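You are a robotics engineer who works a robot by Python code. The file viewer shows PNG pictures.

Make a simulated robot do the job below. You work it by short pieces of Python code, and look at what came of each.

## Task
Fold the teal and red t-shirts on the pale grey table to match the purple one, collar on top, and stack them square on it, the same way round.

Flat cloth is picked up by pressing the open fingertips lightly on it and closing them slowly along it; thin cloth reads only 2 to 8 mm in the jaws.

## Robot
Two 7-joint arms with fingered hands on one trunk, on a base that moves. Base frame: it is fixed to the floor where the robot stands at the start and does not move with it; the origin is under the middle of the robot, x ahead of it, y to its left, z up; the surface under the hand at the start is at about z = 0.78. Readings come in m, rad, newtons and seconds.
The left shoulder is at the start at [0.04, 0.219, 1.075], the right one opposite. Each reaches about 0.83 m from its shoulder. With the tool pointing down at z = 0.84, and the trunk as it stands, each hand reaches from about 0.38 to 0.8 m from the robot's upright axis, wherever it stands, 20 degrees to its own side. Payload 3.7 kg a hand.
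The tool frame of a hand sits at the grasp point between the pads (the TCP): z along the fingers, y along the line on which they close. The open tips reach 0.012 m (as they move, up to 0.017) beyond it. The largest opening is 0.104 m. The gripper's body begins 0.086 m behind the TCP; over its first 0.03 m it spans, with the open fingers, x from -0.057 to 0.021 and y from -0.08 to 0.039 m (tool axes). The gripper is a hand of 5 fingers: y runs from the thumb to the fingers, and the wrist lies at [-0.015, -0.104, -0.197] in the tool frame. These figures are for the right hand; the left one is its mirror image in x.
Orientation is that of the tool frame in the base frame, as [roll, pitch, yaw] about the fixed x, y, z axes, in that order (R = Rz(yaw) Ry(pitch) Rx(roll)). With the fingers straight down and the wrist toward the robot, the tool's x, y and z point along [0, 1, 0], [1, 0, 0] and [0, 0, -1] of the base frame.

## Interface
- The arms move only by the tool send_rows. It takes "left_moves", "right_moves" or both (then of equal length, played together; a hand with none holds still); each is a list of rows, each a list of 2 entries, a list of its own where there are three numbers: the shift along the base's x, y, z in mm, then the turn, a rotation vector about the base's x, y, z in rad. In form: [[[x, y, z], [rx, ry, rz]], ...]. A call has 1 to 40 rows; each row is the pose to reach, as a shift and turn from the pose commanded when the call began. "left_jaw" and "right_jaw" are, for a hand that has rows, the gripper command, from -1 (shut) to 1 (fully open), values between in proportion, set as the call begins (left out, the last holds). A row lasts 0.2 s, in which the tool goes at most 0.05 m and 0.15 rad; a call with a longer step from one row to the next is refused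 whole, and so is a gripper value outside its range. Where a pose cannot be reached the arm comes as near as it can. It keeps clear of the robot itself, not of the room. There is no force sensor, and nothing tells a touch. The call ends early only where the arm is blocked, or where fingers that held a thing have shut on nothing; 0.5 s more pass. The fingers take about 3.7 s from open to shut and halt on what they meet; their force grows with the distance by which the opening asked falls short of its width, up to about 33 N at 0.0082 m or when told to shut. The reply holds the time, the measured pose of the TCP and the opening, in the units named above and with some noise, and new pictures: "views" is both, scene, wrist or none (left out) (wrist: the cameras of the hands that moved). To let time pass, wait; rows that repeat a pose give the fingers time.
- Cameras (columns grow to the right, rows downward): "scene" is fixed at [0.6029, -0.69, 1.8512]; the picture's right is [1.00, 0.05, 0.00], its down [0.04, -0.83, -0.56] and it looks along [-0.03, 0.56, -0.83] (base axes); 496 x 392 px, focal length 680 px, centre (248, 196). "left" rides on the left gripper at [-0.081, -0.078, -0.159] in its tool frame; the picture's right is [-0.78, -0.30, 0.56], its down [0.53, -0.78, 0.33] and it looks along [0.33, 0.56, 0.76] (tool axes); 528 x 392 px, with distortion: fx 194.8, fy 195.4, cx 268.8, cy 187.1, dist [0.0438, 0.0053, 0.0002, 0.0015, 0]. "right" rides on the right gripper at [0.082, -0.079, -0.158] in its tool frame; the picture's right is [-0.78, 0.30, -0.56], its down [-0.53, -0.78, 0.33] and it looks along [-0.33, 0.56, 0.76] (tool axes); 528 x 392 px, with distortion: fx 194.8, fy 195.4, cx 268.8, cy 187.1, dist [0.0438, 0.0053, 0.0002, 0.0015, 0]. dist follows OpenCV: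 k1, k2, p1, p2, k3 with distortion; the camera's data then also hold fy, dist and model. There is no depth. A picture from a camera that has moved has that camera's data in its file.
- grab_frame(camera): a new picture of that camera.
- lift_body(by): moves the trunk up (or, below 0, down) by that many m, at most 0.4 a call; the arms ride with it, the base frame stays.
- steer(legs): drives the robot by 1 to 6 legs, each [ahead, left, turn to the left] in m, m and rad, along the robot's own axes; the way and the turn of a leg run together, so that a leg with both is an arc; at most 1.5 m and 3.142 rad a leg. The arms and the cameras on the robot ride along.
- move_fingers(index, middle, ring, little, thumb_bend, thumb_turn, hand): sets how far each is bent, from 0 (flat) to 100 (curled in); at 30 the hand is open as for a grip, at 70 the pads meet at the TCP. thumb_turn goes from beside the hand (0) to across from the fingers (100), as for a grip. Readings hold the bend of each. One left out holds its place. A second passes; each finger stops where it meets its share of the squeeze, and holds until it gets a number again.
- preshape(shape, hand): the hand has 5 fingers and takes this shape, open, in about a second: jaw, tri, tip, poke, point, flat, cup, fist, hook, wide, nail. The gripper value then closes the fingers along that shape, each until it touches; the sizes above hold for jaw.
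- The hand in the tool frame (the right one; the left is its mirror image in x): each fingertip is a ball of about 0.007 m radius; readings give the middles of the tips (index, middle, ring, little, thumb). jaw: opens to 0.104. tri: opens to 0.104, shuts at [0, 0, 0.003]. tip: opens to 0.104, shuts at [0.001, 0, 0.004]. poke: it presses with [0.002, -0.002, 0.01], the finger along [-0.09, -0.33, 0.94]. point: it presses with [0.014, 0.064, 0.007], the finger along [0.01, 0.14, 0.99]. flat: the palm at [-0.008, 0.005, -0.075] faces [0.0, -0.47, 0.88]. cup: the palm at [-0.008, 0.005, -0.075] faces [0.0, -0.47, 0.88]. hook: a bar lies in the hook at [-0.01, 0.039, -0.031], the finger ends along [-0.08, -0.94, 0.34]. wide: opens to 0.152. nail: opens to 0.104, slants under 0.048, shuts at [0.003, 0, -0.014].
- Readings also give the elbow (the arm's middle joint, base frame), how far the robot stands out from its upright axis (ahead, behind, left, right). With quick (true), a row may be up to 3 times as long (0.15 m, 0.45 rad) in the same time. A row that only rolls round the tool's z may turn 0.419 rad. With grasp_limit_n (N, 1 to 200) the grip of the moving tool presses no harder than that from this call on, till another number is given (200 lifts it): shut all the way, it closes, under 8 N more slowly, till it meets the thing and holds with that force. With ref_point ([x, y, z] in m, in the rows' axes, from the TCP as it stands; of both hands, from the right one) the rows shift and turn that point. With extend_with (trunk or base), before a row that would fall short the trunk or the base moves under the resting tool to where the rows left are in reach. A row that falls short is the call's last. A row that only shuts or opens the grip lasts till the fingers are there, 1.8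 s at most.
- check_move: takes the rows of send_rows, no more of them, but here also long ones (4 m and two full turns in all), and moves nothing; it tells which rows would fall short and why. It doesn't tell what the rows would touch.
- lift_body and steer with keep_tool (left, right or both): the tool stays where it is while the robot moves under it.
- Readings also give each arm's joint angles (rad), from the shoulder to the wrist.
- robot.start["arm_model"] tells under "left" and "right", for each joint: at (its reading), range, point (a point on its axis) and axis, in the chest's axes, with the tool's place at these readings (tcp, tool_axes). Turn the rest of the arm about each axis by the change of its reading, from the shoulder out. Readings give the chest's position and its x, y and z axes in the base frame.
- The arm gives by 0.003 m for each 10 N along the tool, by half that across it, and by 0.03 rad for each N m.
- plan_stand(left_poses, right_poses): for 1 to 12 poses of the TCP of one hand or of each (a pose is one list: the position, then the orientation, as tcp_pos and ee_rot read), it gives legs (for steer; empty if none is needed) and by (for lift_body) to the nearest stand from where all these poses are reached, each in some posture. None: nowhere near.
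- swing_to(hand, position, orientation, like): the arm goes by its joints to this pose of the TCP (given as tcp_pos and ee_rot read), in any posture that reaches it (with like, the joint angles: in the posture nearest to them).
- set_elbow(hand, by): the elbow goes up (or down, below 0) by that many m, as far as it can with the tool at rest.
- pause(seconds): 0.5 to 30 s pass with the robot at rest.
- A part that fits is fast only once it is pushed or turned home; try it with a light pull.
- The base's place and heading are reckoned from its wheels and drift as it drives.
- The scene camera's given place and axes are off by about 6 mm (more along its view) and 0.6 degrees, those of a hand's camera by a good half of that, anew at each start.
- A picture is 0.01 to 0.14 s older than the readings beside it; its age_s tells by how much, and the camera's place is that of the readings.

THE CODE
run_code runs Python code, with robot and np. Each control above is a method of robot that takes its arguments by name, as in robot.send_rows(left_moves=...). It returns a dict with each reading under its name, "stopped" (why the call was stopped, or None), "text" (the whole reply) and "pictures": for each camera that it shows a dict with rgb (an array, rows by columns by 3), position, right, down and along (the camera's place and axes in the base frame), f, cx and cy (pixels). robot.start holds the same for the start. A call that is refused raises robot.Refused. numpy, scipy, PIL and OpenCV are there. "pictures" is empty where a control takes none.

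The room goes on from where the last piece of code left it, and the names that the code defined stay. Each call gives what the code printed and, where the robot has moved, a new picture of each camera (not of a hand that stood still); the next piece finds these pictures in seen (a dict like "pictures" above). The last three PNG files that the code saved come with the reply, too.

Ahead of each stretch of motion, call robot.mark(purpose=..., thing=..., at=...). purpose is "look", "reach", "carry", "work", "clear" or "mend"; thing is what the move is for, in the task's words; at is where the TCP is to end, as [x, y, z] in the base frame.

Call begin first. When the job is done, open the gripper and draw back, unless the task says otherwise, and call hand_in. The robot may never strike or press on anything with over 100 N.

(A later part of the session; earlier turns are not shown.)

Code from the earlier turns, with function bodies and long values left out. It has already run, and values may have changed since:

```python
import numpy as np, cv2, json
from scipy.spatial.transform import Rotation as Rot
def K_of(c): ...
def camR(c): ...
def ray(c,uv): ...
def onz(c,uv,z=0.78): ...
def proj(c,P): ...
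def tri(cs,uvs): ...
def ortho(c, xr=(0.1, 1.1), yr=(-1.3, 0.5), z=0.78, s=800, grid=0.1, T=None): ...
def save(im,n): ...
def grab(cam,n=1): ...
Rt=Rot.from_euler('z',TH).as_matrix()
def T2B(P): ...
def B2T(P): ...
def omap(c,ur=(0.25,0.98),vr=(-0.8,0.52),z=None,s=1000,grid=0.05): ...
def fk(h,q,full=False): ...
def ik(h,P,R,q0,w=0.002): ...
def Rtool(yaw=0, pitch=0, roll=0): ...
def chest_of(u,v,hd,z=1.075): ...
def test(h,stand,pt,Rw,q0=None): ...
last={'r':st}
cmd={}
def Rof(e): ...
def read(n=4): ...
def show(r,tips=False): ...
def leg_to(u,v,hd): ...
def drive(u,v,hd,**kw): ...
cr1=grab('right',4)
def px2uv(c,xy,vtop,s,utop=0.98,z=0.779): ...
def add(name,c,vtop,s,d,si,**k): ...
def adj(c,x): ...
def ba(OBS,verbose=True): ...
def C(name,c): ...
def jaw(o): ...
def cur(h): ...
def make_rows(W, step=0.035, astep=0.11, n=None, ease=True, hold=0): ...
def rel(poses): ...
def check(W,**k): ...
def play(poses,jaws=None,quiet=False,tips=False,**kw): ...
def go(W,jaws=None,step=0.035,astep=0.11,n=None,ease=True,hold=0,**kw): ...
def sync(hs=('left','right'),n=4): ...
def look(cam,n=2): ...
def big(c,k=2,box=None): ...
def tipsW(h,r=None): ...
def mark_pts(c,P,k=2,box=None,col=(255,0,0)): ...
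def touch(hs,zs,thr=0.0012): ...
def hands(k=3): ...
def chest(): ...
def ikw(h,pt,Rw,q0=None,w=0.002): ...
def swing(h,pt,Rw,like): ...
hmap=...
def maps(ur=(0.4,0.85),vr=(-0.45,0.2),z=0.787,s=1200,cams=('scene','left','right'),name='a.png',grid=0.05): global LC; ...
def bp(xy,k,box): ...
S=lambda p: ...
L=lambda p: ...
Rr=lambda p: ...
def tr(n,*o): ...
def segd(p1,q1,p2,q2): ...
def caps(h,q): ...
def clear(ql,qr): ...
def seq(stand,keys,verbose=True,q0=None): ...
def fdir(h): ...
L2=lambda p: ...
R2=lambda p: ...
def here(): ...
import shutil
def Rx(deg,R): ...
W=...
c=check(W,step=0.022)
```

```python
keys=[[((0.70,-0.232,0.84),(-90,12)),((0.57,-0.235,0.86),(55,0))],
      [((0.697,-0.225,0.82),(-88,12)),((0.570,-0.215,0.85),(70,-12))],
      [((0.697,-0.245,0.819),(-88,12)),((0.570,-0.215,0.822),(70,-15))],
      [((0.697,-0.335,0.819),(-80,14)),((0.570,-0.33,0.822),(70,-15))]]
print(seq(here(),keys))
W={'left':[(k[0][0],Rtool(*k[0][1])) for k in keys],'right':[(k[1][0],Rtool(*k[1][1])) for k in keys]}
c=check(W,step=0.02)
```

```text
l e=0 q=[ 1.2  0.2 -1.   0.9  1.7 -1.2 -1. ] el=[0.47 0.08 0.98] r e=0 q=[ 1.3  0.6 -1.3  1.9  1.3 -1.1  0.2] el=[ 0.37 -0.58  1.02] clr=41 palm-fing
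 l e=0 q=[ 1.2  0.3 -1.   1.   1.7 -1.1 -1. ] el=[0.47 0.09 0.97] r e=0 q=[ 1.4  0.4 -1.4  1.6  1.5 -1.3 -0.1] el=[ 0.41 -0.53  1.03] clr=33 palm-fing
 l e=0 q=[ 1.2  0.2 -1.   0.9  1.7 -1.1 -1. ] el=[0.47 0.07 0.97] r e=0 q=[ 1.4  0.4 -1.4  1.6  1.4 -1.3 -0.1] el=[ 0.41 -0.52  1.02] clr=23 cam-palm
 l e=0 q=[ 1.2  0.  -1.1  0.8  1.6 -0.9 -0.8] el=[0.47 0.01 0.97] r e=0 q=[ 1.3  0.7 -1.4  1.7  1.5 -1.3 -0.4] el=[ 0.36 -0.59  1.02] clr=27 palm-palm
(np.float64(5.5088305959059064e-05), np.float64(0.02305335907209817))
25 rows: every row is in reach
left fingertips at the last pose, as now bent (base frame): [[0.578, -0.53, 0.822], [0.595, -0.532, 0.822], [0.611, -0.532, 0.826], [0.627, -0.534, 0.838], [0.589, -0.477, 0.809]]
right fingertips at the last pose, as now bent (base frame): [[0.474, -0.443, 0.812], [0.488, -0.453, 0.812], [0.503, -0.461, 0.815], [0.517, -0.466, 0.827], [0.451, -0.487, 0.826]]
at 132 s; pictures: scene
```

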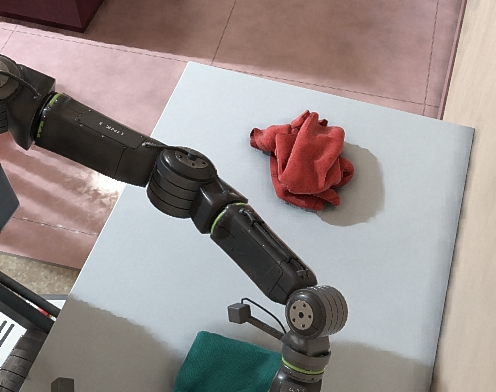

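```python
robot.mark(purpose='work',thing='teal t-shirt: smooth the hem',at=T2B([0.57,-0.33,0.822]).tolist())
W['left'][-1]=((0.697,-0.295,0.819),Rtool(-83,13)); W['right'][-1]=((0.570,-0.285,0.822),Rtool(70,-15))
r=go(W,step=0.02,astep=0.13)
hands(); maps(vr=(-0.38,-0.05),ur=(0.5,0.8),s=2400,z=0.80,grid=0.02,cams=('left','right'))
```

```text
t 135.7 stopped None
  left T [ 0.697  -0.2945  0.8198] err mm [-0.   0.5  0.8] rot err [ 0.     0.002 -0.   ] open 0.0406 q [ 1.22  0.14 -1.12  0.94  1.65 -0.99 -0.81]
  right T [ 0.5698 -0.2834  0.8216] err mm [-0.2  1.6 -0.4] rot err [ 0.005 -0.002 -0.004] open 0.037 q [ 1.47  0.6  -1.54  1.69  1.57 -1.18 -0.24]
  base T [ 0.113 -0.162] -5.4 chest z 1.0745
at 136 s; pictures: scene, right, left, hands.png, a.png
```

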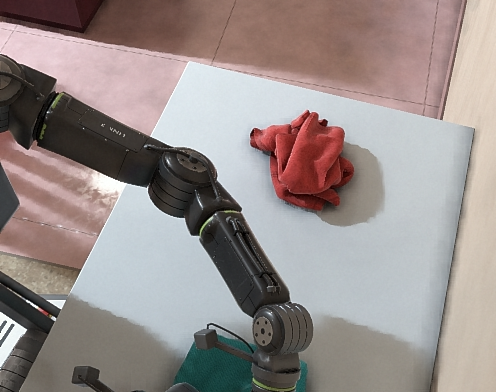

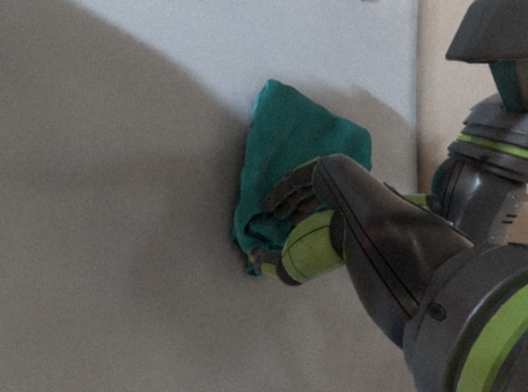

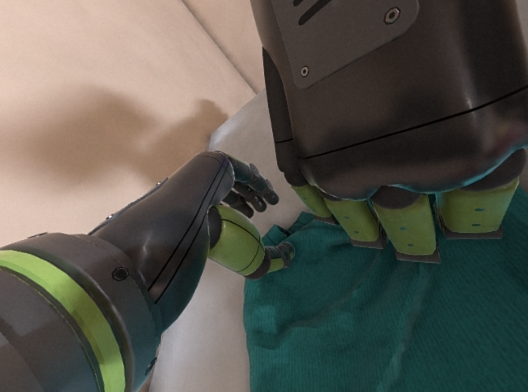

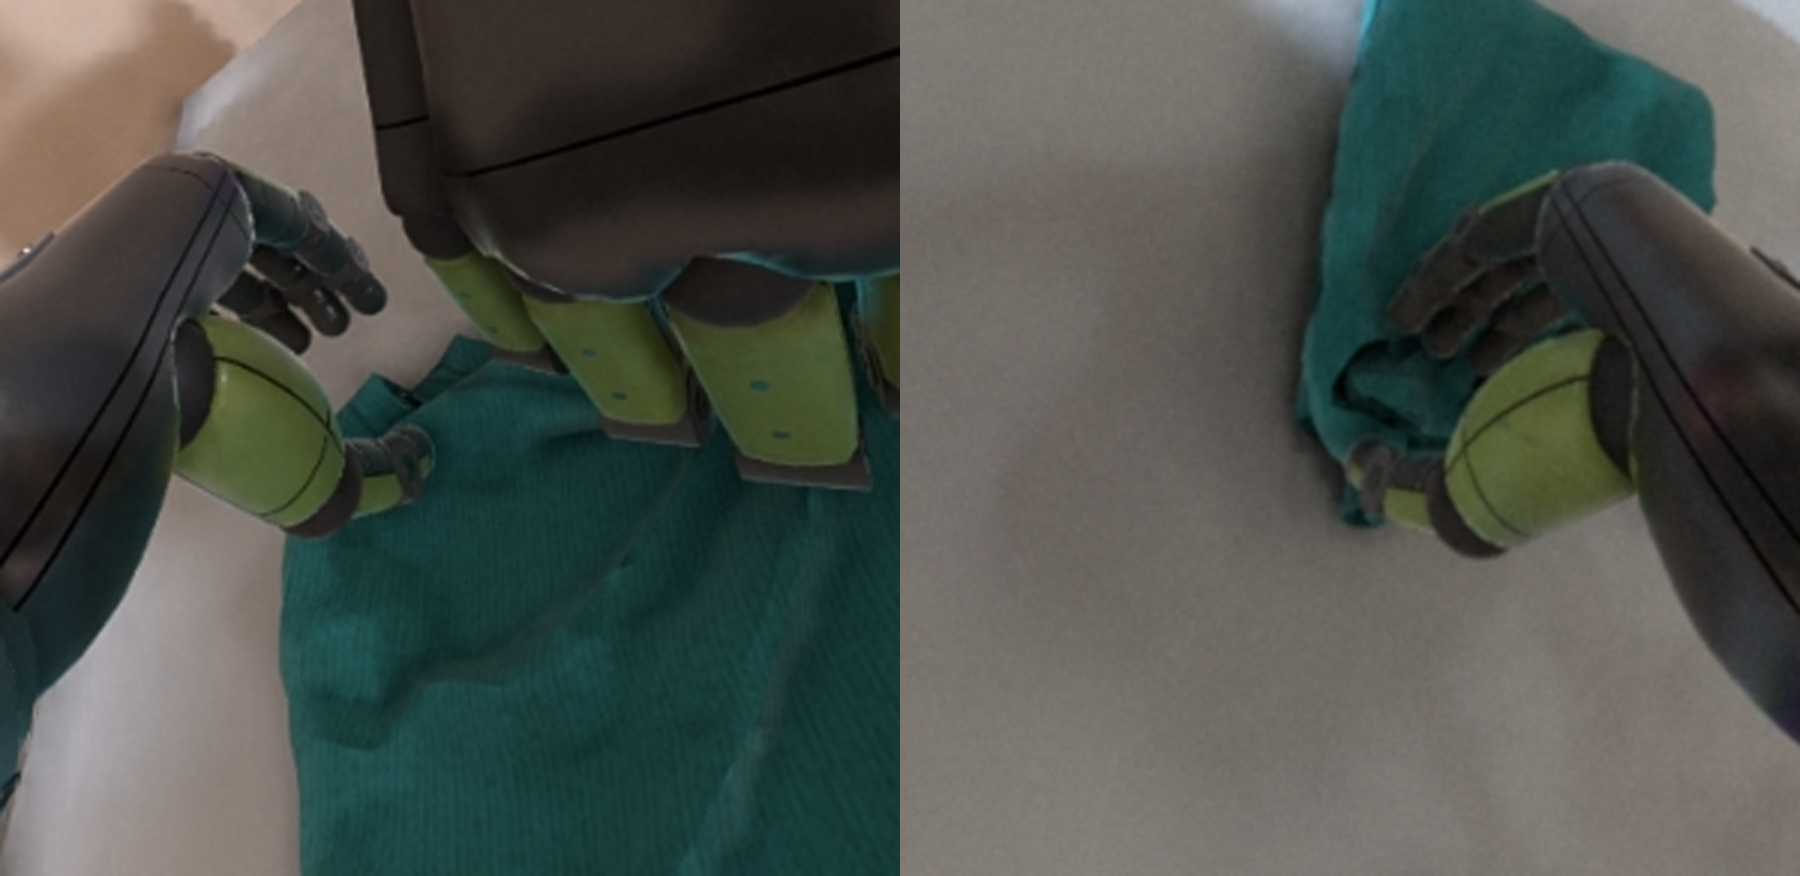

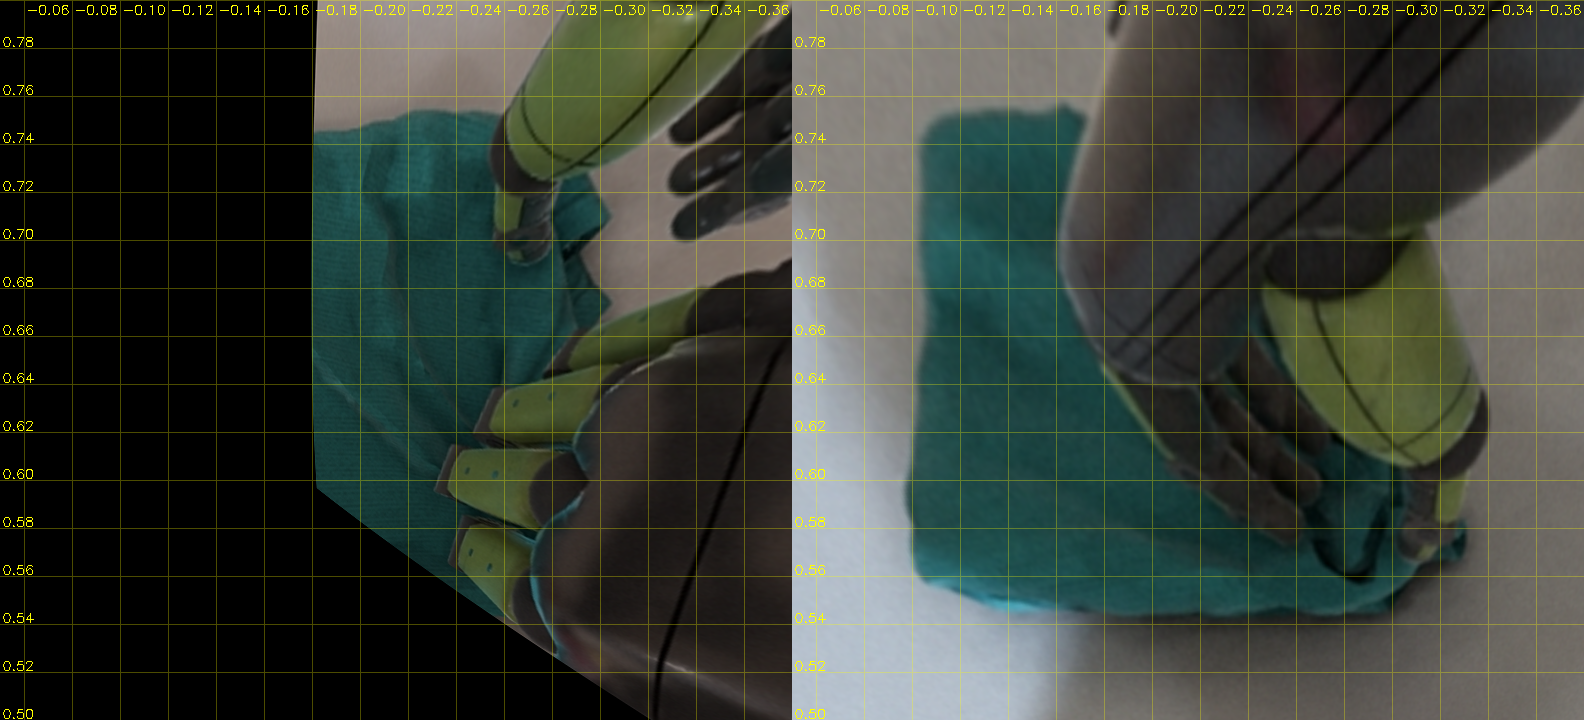

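```python
W={'left':[((0.705,-0.27,0.86),Rtool(-80,10)),((0.68,-0.16,0.90),Rtool(-60,5)),((0.62,-0.07,0.92),Rtool(-40,0))],
   'right':[((0.570,-0.315,0.821),None),((0.570,-0.345,0.822),None),((0.60,-0.33,0.90),Rtool(65,-5))]}
c=check(W,step=0.03)
if 'every row' in c['text']:
    r=go(W,step=0.03)
    hands(); maps(vr=(-0.38,-0.02),ur=(0.5,0.8),s=2200,z=0.795,grid=0.02,cams=('left','right'))
    save(big(LC['left'],3),'b.png')
```

```text
12 rows: every row is in reach
left fingertips at the last pose, as now bent (base frame): [[0.591, -0.253, 0.916], [0.605, -0.244, 0.916], [0.618, -0.235, 0.92], [0.632, -0.228, 0.932], [0.565, -0.205, 0.917]]
right fingertips at the last pose, as now bent (base frame): [[0.506, -0.451, 0.894], [0.519, -0.462, 0.894], [0.533, -0.472, 0.898], [0.545, -0.48, 0.91], [0.478, -0.493, 0.899]]
t 139.4 stopped None
  left T [ 0.6201 -0.0689  0.9205] err mm [0.1 1.1 0.5] rot err [-0.003  0.    -0.005] open 0.0406 q [ 1.38  0.86 -1.18  1.94  1.27 -1.26  0.44]
  right T [ 0.6004 -0.3292  0.9002] err mm [0.4 0.8 0.2] rot err [ 0.003 -0.002  0.002] open 0.037 q [ 1.53  0.75 -1.41  1.65  1.74 -1.18 -0.36]
  base T [ 0.113 -0.162] -5.4 chest z 1.0728
at 139 s; pictures: scene, right, left, hands.png, a.png, b.png
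```

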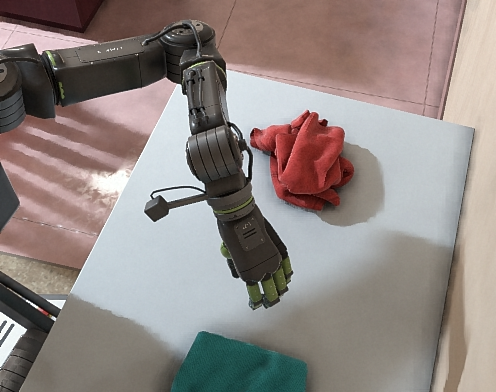

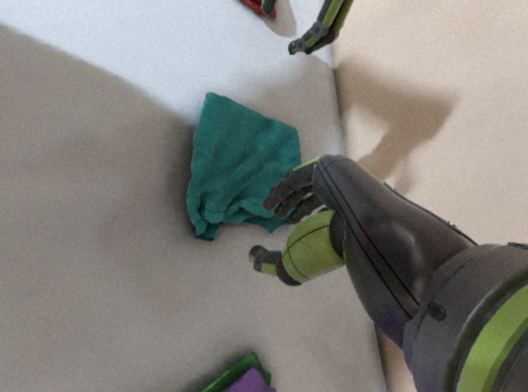

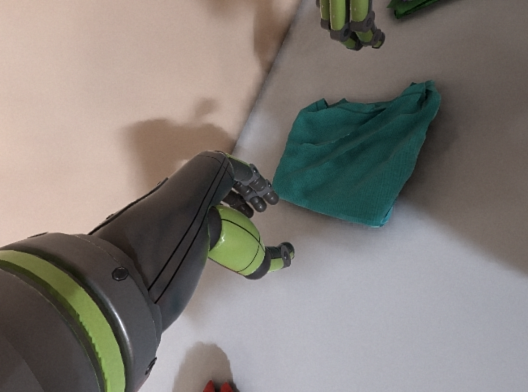

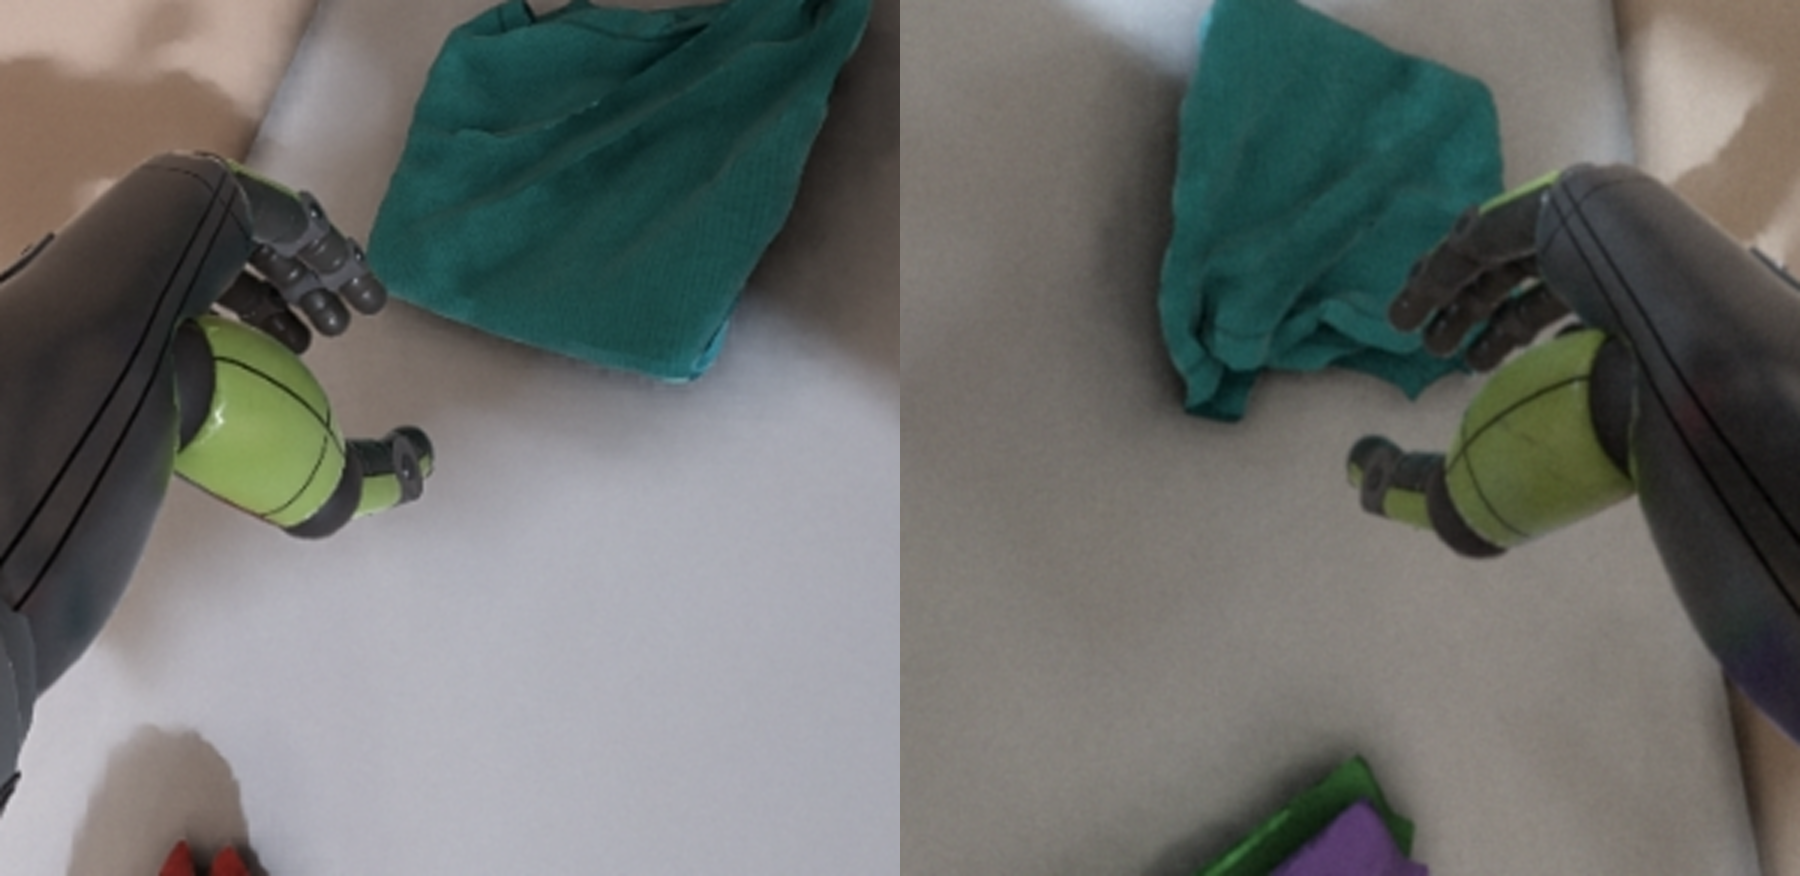

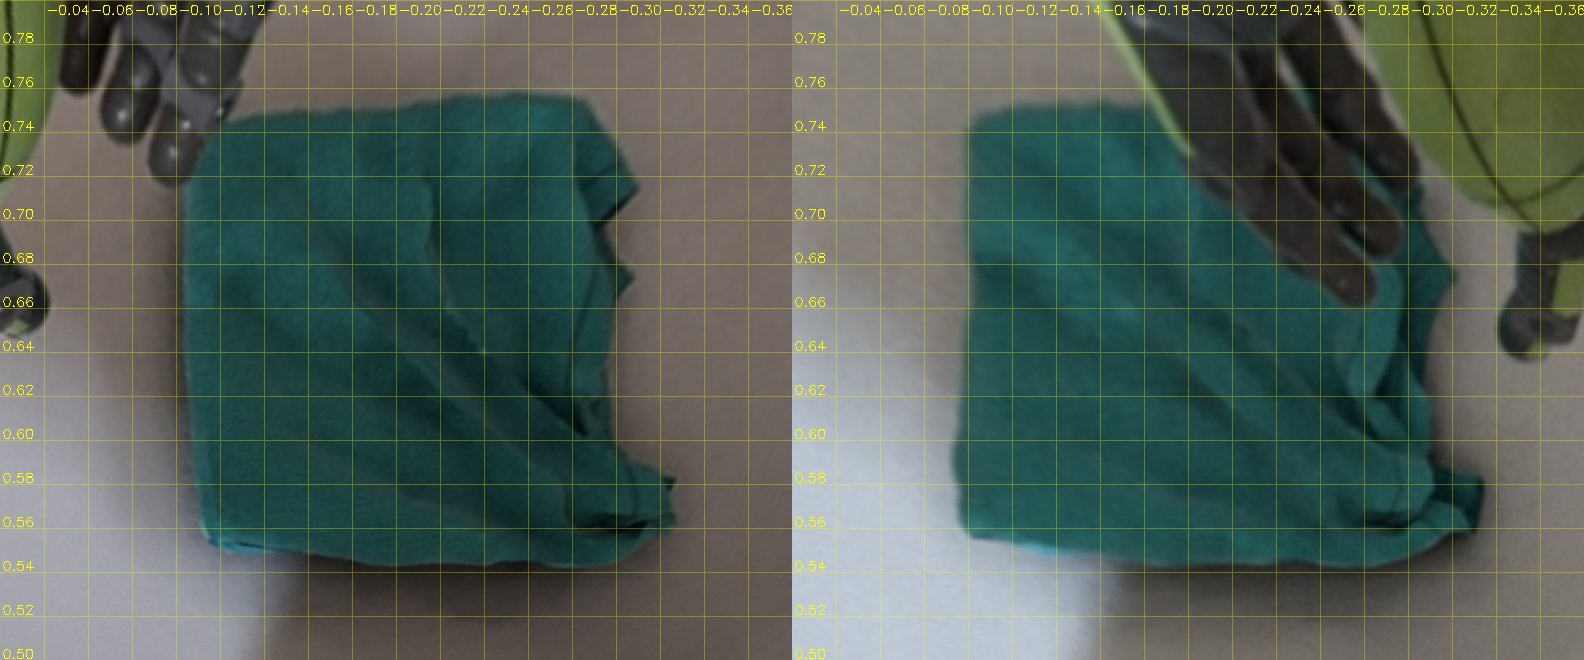

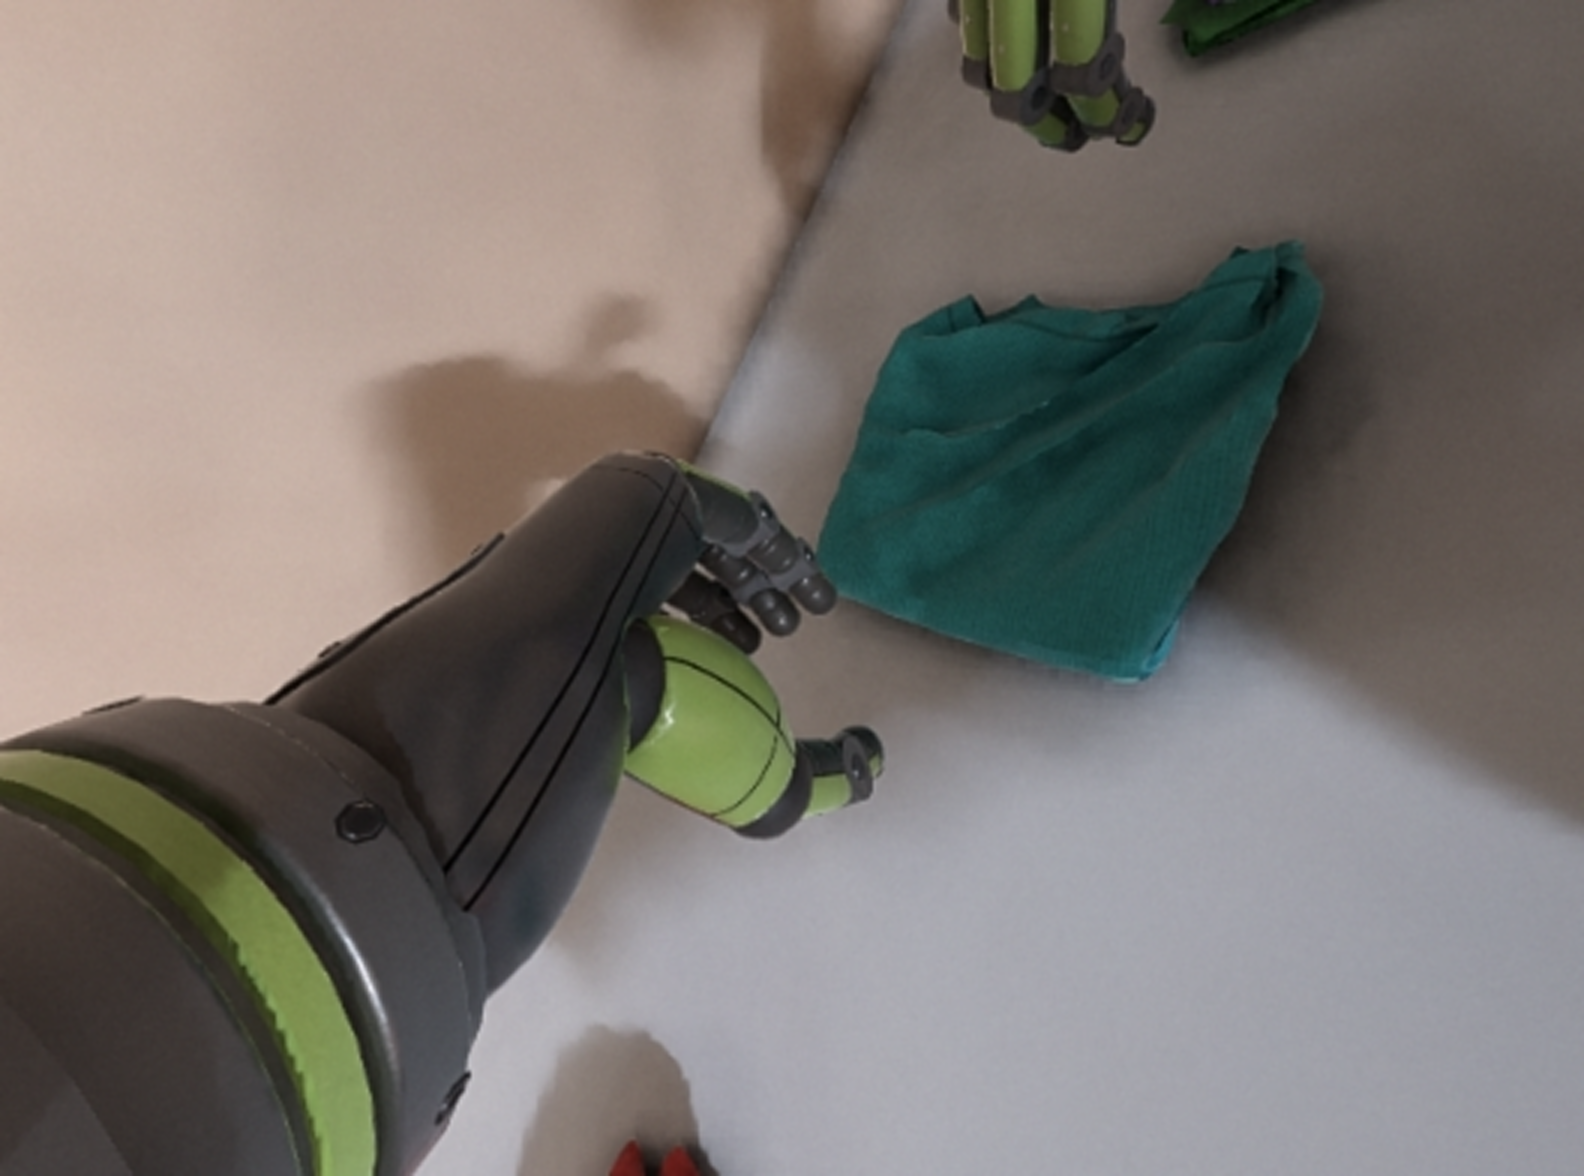

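```python
W={'left':[((0.53,-0.04,0.88),Rtool(-102,36))]}
print(seq(here(),[[((0.53,-0.04,0.88),(-102,36)),(cur('right'),(65,-5))]]))
c=check(W,step=0.035,astep=0.12)
if 'every row' in c['text']:
    robot.mark(purpose='look',thing='room beside the stack',at=T2B([0.53,-0.04,0.88]).tolist())
    r=go(W,astep=0.12)
    cside=look('left',3); save(big(cside,3),'a.png'); print(B2T(cside['position']))
```

```text
l e=0 q=[ 0.6  0.8 -0.4  1.7  2.1 -1.5 -1.2] el=[0.33 0.26 0.89] r e=0 q=[ 1.5  0.7 -1.4  1.6  1.7 -1.2 -0.4] el=[ 0.36 -0.61  1.07] clr=221 fing-fing
(np.float64(6.562900809962255e-05), np.float64(0.22052072405787995))
13 rows: every row is in reach
left fingertips at the last pose, as now bent (base frame): [[0.485, -0.194, 0.893], [0.501, -0.202, 0.893], [0.516, -0.207, 0.896], [0.531, -0.21, 0.907], [0.511, -0.157, 0.861]]
t 142.5 stopped None
  left T [ 0.5295 -0.0395  0.8802] err mm [-0.5  0.5  0.2] rot err [-0.     0.     0.001] open 0.0406 q [ 0.81  1.04 -0.85  1.7   2.44 -1.22 -1.37]
  right T [ 0.6002 -0.3287  0.9002] err mm [0.2 1.3 0.2] rot err [ 0.003 -0.002  0.002] open 0.037 q [ 1.53  0.75 -1.41  1.64  1.74 -1.18 -0.37]
  base T [ 0.113 -0.162] -5.4 chest z 1.0738
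[0.485 0.132 0.963]
at 142 s; pictures: scene, left, a.png
```

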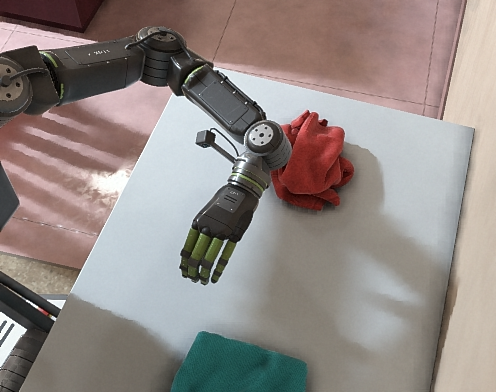

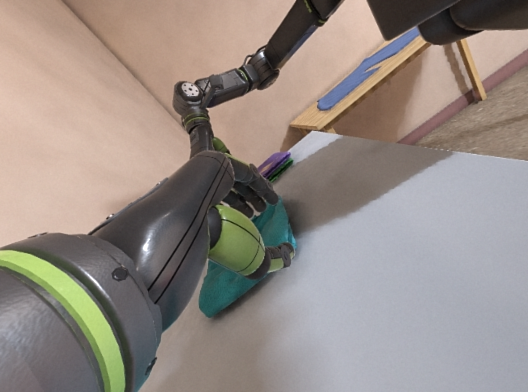

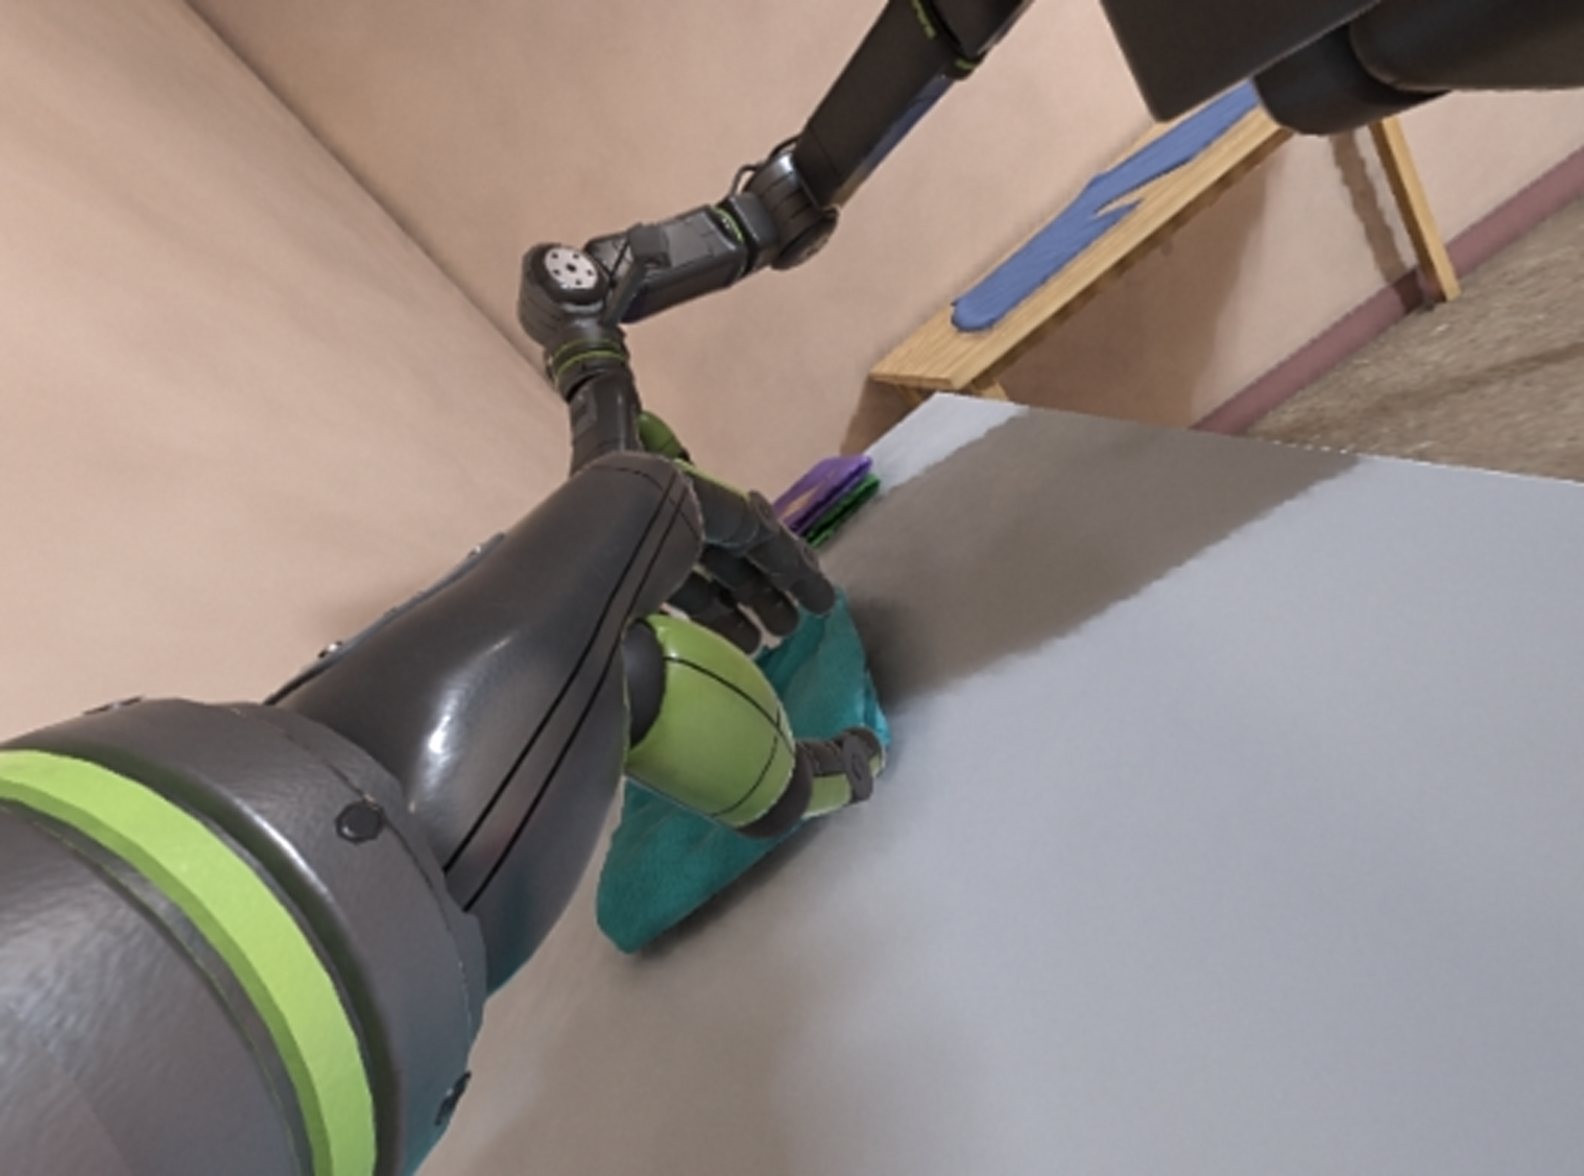

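```python
for z in (0.72,0.77): print(z,[B2T(onz(cside,bp(p,3,(0,0)),z)) for p in [(955,380),(868,373),(1280,122),(935,393)]])
print('foot',B2T(onz(cside,bp((1450,300),3,(0,0)),0)))
print('base outline',[B2T(onz(C('right',cr1),p,0.27))[:2] for p in [(0,280),(40,279),(68,291),(84,310),(86,340),(75,390)]])
def Ra(ang,deg,R):
    # tilt so that the tips point along table direction ang by deg
    d=T2B([np.cos(np.radians(ang)),np.sin(np.radians(ang)),0]); ax=np.cross([0,0,-1.],d)
    return Rot.from_rotvec(ax*np.radians(deg)).as_matrix()@R
def seq2(stand,keys,verbose=True,q0=None):
    q=dict(q0 or {h:np.array(last['r'][h+'_joint angles']) for h in ['left','right']}); worst=0;mc=9;ze=9
    for k in keys:
        out=''
        for h,(pt,R) in zip(['left','right'],k):
            q[h],e,el=test(h,stand,pt,R,q[h]); worst=max(worst,e); ze=min(ze,el[2]); out+=f' {h[0]} e={e*1000:.0f} q={np.round(q[h],1)} el={np.round(el,2)}'
        c=clear(q['left'],q['right']); mc=min(mc,c[0])
        if verbose: print(out,f'clr={c[0]*1000:.0f}',c[1])
    return round(worst,4),round(mc,3),round(ze,3),q
O=np.array([0.472,-0.613]); A=np.radians(15.2); es=np.array([np.cos(A),np.sin(A)]); et=np.array([-np.sin(A),np.cos(A)])
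def SP(s,t,z): return (*(O+s*es+t*et),z)
print('pick'); res=seq2(here(),[[((0.578,-0.11,0.80),Rtool(-70,5)),((0.708,-0.11,0.80),Rtool(72,-3))],[((0.578,-0.2,0.95),Rtool(-70,5)),((0.708,-0.2,0.95),Rtool(72,-3))],[((0.59,-0.27,1.02),Rtool(-85,0)),((0.70,-0.33,1.02),Rtool(55,0))]])
for stand in [(0.10,-0.40,-12,1.075),(0.10,-0.38,-20,1.075)]:
    print(stand)
    print(seq2(stand,[[(SP(0.23,0.065,1.0),Ra(15,15,Rtool(-120,0))),(SP(0.23,-0.065,1.0),Ra(15,15,Rtool(20,0)))],
                [(SP(0.12,0.065,0.93),Ra(15,25,Rtool(-120,0))),(SP(0.12,-0.065,0.93),Ra(15,25,Rtool(20,0)))],
                [(SP(0.03,0.065,0.85),Ra(15,35,Rtool(-120,0))),(SP(0.03,-0.065,0.85),Ra(15,35,Rtool(20,0)))],
                [(SP(-0.03,0.065,0.86),Ra(15,30,Rtool(-120,0))),(SP(-0.03,-0.065,0.86),Ra(15,30,Rtool(20,0)))]],q0=res[3])[:3])
```

```text
0.72 [array([ 0.224, -0.984,  0.72 ]), array([ 0.221, -1.943,  0.72 ]), array([-0.371, -0.945,  0.72 ]), array([ 0.262, -1.007,  0.72 ])]
0.77 [array([ 0.278, -0.754,  0.77 ]), array([ 0.275, -1.515,  0.77 ]), array([-0.194, -0.723,  0.77 ]), array([ 0.308, -0.772,  0.77 ])]
foot [-0.916 -1.405  0.   ]
base outline [array([ 0.237, -0.024]), array([ 0.26 , -0.092]), array([ 0.25 , -0.171]), array([ 0.216, -0.242]), array([ 0.153, -0.299]), array([ 0.055, -0.353])]
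pick
 l e=0 q=[ 0.9  0.8 -1.   1.9  1.3 -1.1 -0.2] el=[0.38 0.24 0.93] r e=0 q=[ 1.4 -0.1 -1.4  0.6  1.7 -1.1 -0.8] el=[ 0.44 -0.36  1.02] clr=36 palm-cam
 l e=0 q=[ 1.3  0.5 -1.   1.8  1.3 -1.3  0.1] el=[0.46 0.16 1.  ] r e=0 q=[ 1.6  0.1 -1.3  0.8  1.8 -1.3 -0.7] el=[ 0.44 -0.44  1.1 ] clr=36 palm-cam
 l e=0 q=[ 1.5  0.2 -0.9  1.4  1.5 -1.5 -0.2] el=[0.49 0.06 1.06] r e=0 q=[ 1.7  0.5 -1.3  1.1  1.8 -1.3 -0.4] el=[ 0.4  -0.54  1.12] clr=36 fing-palm
(0.1, -0.4, -12, 1.075)
 l e=0 q=[ 1.6  0.1 -1.   0.8  1.5 -1.7 -1.2] el=[ 0.5  -0.23  1.09] r e=0 q=[ 1.6  0.6 -1.3  1.4  1.3 -1.   0.3] el=[ 0.33 -0.83  1.09] clr=41 fing-palm
 l e=0 q=[ 1.4  0.2 -1.1  1.6  1.3 -1.6 -0.7] el=[ 0.5  -0.2   1.02] r e=0 q=[ 1.3  1.  -1.2  2.   0.8 -0.8  0.7] el=[ 0.22 -0.91  1.03] clr=41 fing-palm
 l e=0 q=[ 1.2  0.2 -1.3  1.9  1.  -1.6 -0.4] el=[ 0.48 -0.22  0.97] r e=0 q=[ 0.6  1.2 -1.   2.3  0.1 -0.5  1.1] el=[ 0.11 -0.93  0.99] clr=41 fing-palm
 l e=0 q=[ 1.2  0.1 -1.3  2.   1.  -1.6 -0.3] el=[ 0.48 -0.25  0.97] r e=0 q=[ 0.6  1.5 -1.   2.4  0.2 -0.5  1.1] el=[ 0.06 -0.94  1.04] clr=41 fing-palm
(np.float64(0.0001), np.float64(0.041), np.float64(0.968))
(0.1, -0.38, -20, 1.075)
 l e=0 q=[ 1.5  0.3 -1.   1.   1.5 -1.7 -1.1] el=[ 0.53 -0.22  1.08] r e=0 q=[ 1.6  0.4 -1.4  1.2  1.4 -0.9  0.2] el=[ 0.31 -0.79  1.1 ] clr=41 fing-palm
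 l e=0 q=[ 1.3  0.4 -1.   1.7  1.3 -1.6 -0.7] el=[ 0.52 -0.2   1.02] r e=0 q=[ 1.3  0.8 -1.3  1.9  1.  -0.7  0.5] el=[ 0.2  -0.88  1.02] clr=41 fing-palm
 l e=0 q=[ 1.2  0.3 -1.3  2.   1.  -1.6 -0.3] el=[ 0.51 -0.23  0.97] r e=0 q=[ 0.7  1.1 -1.   2.1  0.4 -0.4  0.7] el=[ 0.08 -0.89  0.96] clr=41 fing-palm
 l e=0 q=[ 1.2  0.2 -1.2  2.   1.  -1.6 -0.2] el=[ 0.5  -0.26  0.97] r e=0 q=[ 0.8  1.3 -1.   2.3  0.6 -0.4  0.7] el=[ 0.03 -0.91  1.  ] clr=41 fing-palm
(np.float64(0.0001), np.float64(0.041), np.float64(0.959))
at 142 s; pictures: none, as the robot has not moved
```

```python
W={'left':[((0.555,-0.085,0.865),Rtool(-82,16)),((0.574,-0.118,0.83),Rtool(-70,7))],'right':[((0.68,-0.21,0.885),Rtool(70,-3)),((0.712,-0.115,0.83),Rtool(72,-3))]}
c=check(W,step=0.03)
if 'every row' in c['text']:
    robot.mark(purpose='reach',thing='folded teal t-shirt',at=T2B([0.712,-0.115,0.795]).tolist())
    r=go(W,jaws={'left':0.042,'right':0.042},step=0.03)
    hmap(0.792)
```

```text
11 rows: every row is in reach
left fingertips at the last pose, as now bent (base frame): [[0.52, -0.29, 0.829], [0.537, -0.289, 0.829], [0.553, -0.287, 0.833], [0.568, -0.287, 0.846], [0.522, -0.235, 0.824]]
right fingertips at the last pose, as now bent (base frame): [[0.667, -0.271, 0.825], [0.681, -0.28, 0.825], [0.696, -0.288, 0.829], [0.709, -0.295, 0.841], [0.644, -0.317, 0.828]]
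t 145.9 stopped None
  left T [ 0.5744 -0.1169  0.8303] err mm [0.4 1.1 0.3] rot err [-0.003 -0.001 -0.003] open 0.0422 q [ 1.14  0.86 -1.23  1.95  1.41 -0.91 -0.14]
  right T [ 0.7126 -0.1143  0.8307] err mm [0.6 0.7 0.7] rot err [ 0.002  0.001 -0.002] open 0.0416 q [ 1.44 -0.08 -1.4   0.66  1.73 -1.1  -0.71]
  base T [ 0.113 -0.162] -5.4 chest z 1.0734
at 146 s; pictures: scene, right, left, hmap.png
```

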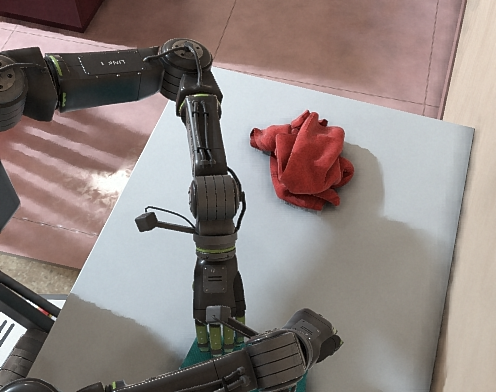

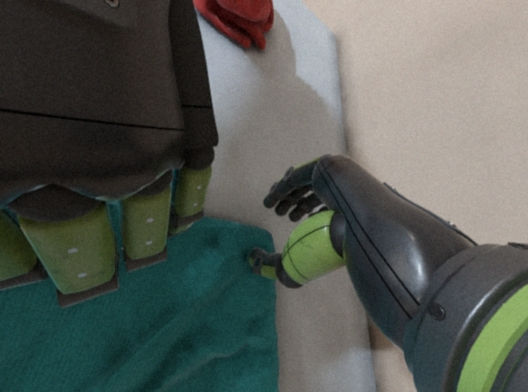

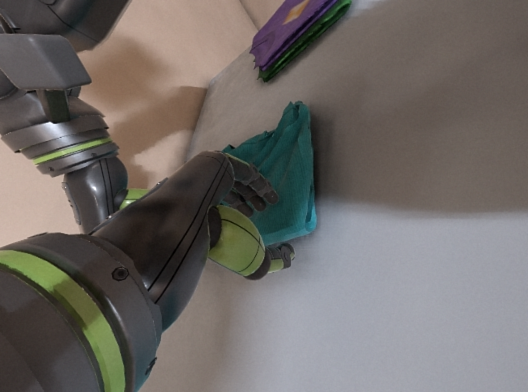

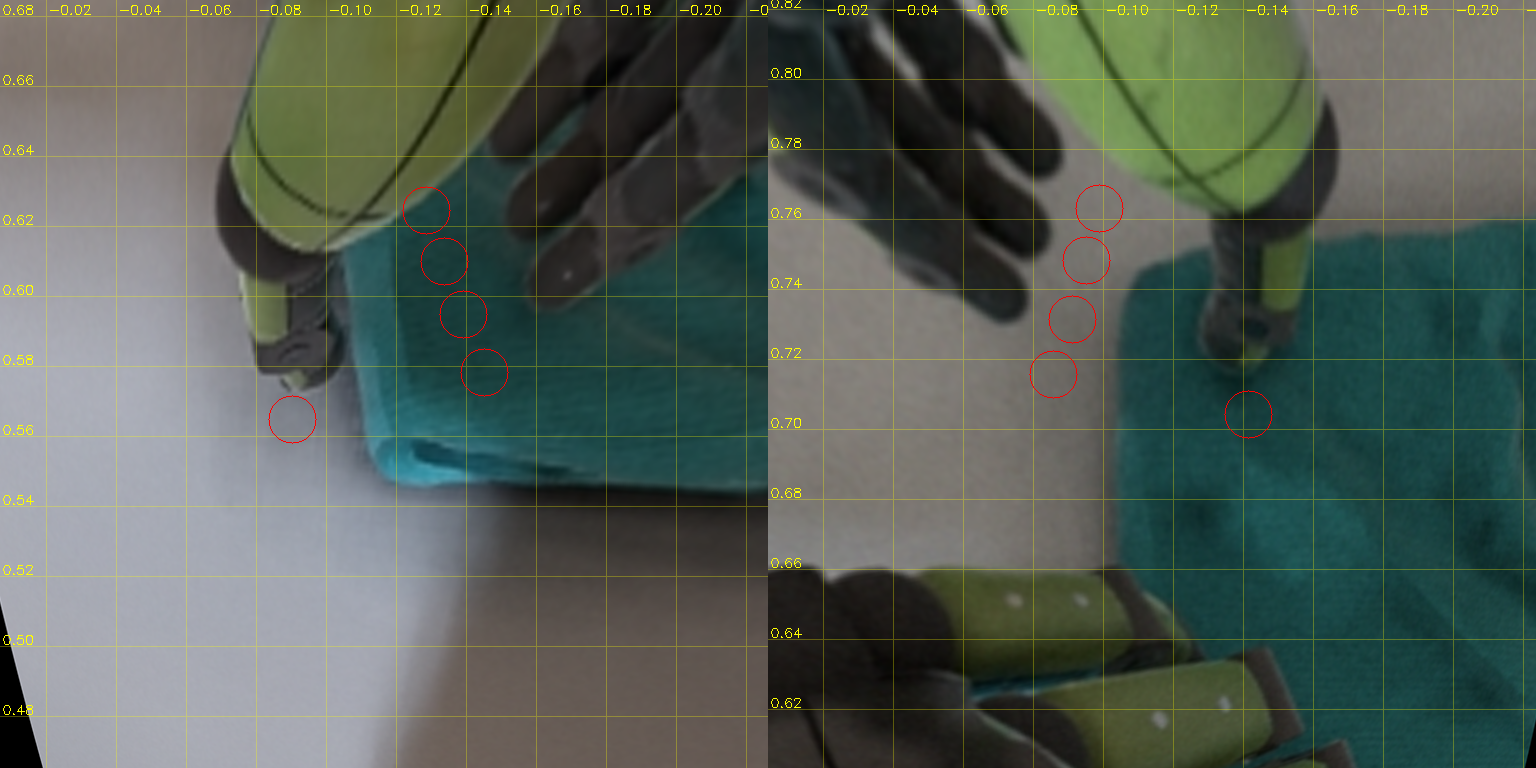

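```python
r=go({'left':[((0.575,-0.124,0.793),None)],'right':[((0.712,-0.119,0.795),None)]},n=3,hold=1)
e={h:r[h+'_tcp_pos'][2]-cmd[h][0][2] for h in cmd}
for h in ['left','right']:
    if e[h]<0.002: r=touch([h],[cur(h)[2]-0.002*i for i in (1,2,3)],thr=0.002)
robot.mark(purpose='carry',thing='folded teal t-shirt',at=T2B(SP(0.03,-0.065,0.85)).tolist())
r=go({'left':[(cur('left')+0.016*fdir('left')-[0,0,0.001],Rtool(-70,4))],'right':[(cur('right')-0.016*fdir('right')-[0,0,0.001],Rtool(72,-1))]},jaws={'left':0,'right':0},n=7,ease=False,hold=3,tips=True)
hands(); shutil.copy('hands.png','h0.png')
r=go({'left':[((0.578,-0.142,0.83),None)],'right':[((0.709,-0.138,0.83),None)]},step=0.015,tips=True)
hands()
```

```text
t 146.9 stopped None
  left T [ 0.5749 -0.123   0.7937] err mm [-0.1  1.   0.7] rot err [-0.004 -0.004 -0.003] open 0.0422 q [ 1.08  0.84 -1.26  1.91  1.35 -0.85 -0.16]
  right T [ 0.7127 -0.118   0.7964] err mm [0.7 1.  1.4] rot err [ 0.002  0.001 -0.002] open 0.0416 q [ 1.38 -0.09 -1.4   0.62  1.71 -1.06 -0.76]
  base T [ 0.113 -0.162] -5.4 chest z 1.0735
0.791 {'left': (np.float64(2.1), array([-0.005, -0.004, -0.003]), 0.0419, [54.0, 54.0, 54.0, 54.0, 54.0, 100.0])}
0.793 {'right': (np.float64(2.1), array([ 0.   ,  0.002, -0.002]), 0.0432, [54.0, 54.0, 54.0, 54.0, 52.0, 100.0])}
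t 151.3 stopped None
  left T [ 0.581  -0.1388  0.7943] err mm [0.6 0.2 4.3] rot err [-0.008 -0.005 -0.003] open 0.0023 q [ 1.11  0.76 -1.28  1.86  1.32 -0.91 -0.12]
     bend [68.0, 69.0, 71.0, 71.0, 69.0, 100.0] tips [[-0.006, 0.0098, 0.0047], [0.0097, 0.0089, 0.0028], [0.0282, 0.004, -0.0001], [0.043, 0.005, -0.0128], [0.0009, -0.0075, 0.0013]]
  right T [ 0.7073 -0.1337  0.7953] err mm [0.2 0.5 3.3] rot err [-0.006 -0.001 -0.002] open 0.0 q [ 1.36  0.   -1.39  0.76  1.69 -1.04 -0.72]
     bend [71.0, 71.0, 72.0, 72.0, 62.0, 100.0] tips [[0.0051, 0.0009, 0.004], [-0.0095, 0.0, 0.0044], [-0.028, 0.0004, 0.0001], [-0.0431, 0.0021, -0.0115], [0.0001, -0.0165, 0.0024]]
  base T [ 0.113 -0.162] -5.4 chest z 1.0735
t 153.6 stopped None
  left T [ 0.5783 -0.1415  0.8295] err mm [ 0.3  0.5 -0.5] rot err [-0.002 -0.001 -0.003] open 0.002 q [ 1.18  0.76 -1.24  1.9   1.36 -0.99 -0.07]
     bend [67.0, 68.0, 71.0, 71.0, 70.0, 100.0] tips [[-0.006, 0.0098, 0.0047], [0.0102, 0.0099, 0.0041], [0.0283, 0.0043, 0.0008], [0.043, 0.005, -0.0128], [0.0011, -0.0063, 0.0021]]
  right T [ 0.7098 -0.1372  0.8302] err mm [0.8 0.8 0.2] rot err [-0.004 -0.001 -0.002] open 0.0 q [ 1.43  0.03 -1.41  0.8   1.74 -1.07 -0.69]
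     bend [70.0, 71.0, 72.0, 72.0, 63.0, 100.0] tips [[0.0062, 0.0013, 0.0033], [-0.0111, 0.0003, 0.005], [-0.028, 0.0004, 0.0001], [-0.0431, 0.0021, -0.0115], [0.0001, -0.0149, 0.0018]]
  base T [ 0.113 -0.162] -5.4 chest z 1.0738
at 154 s; pictures: scene, right, left, h0.png, hands.png
```

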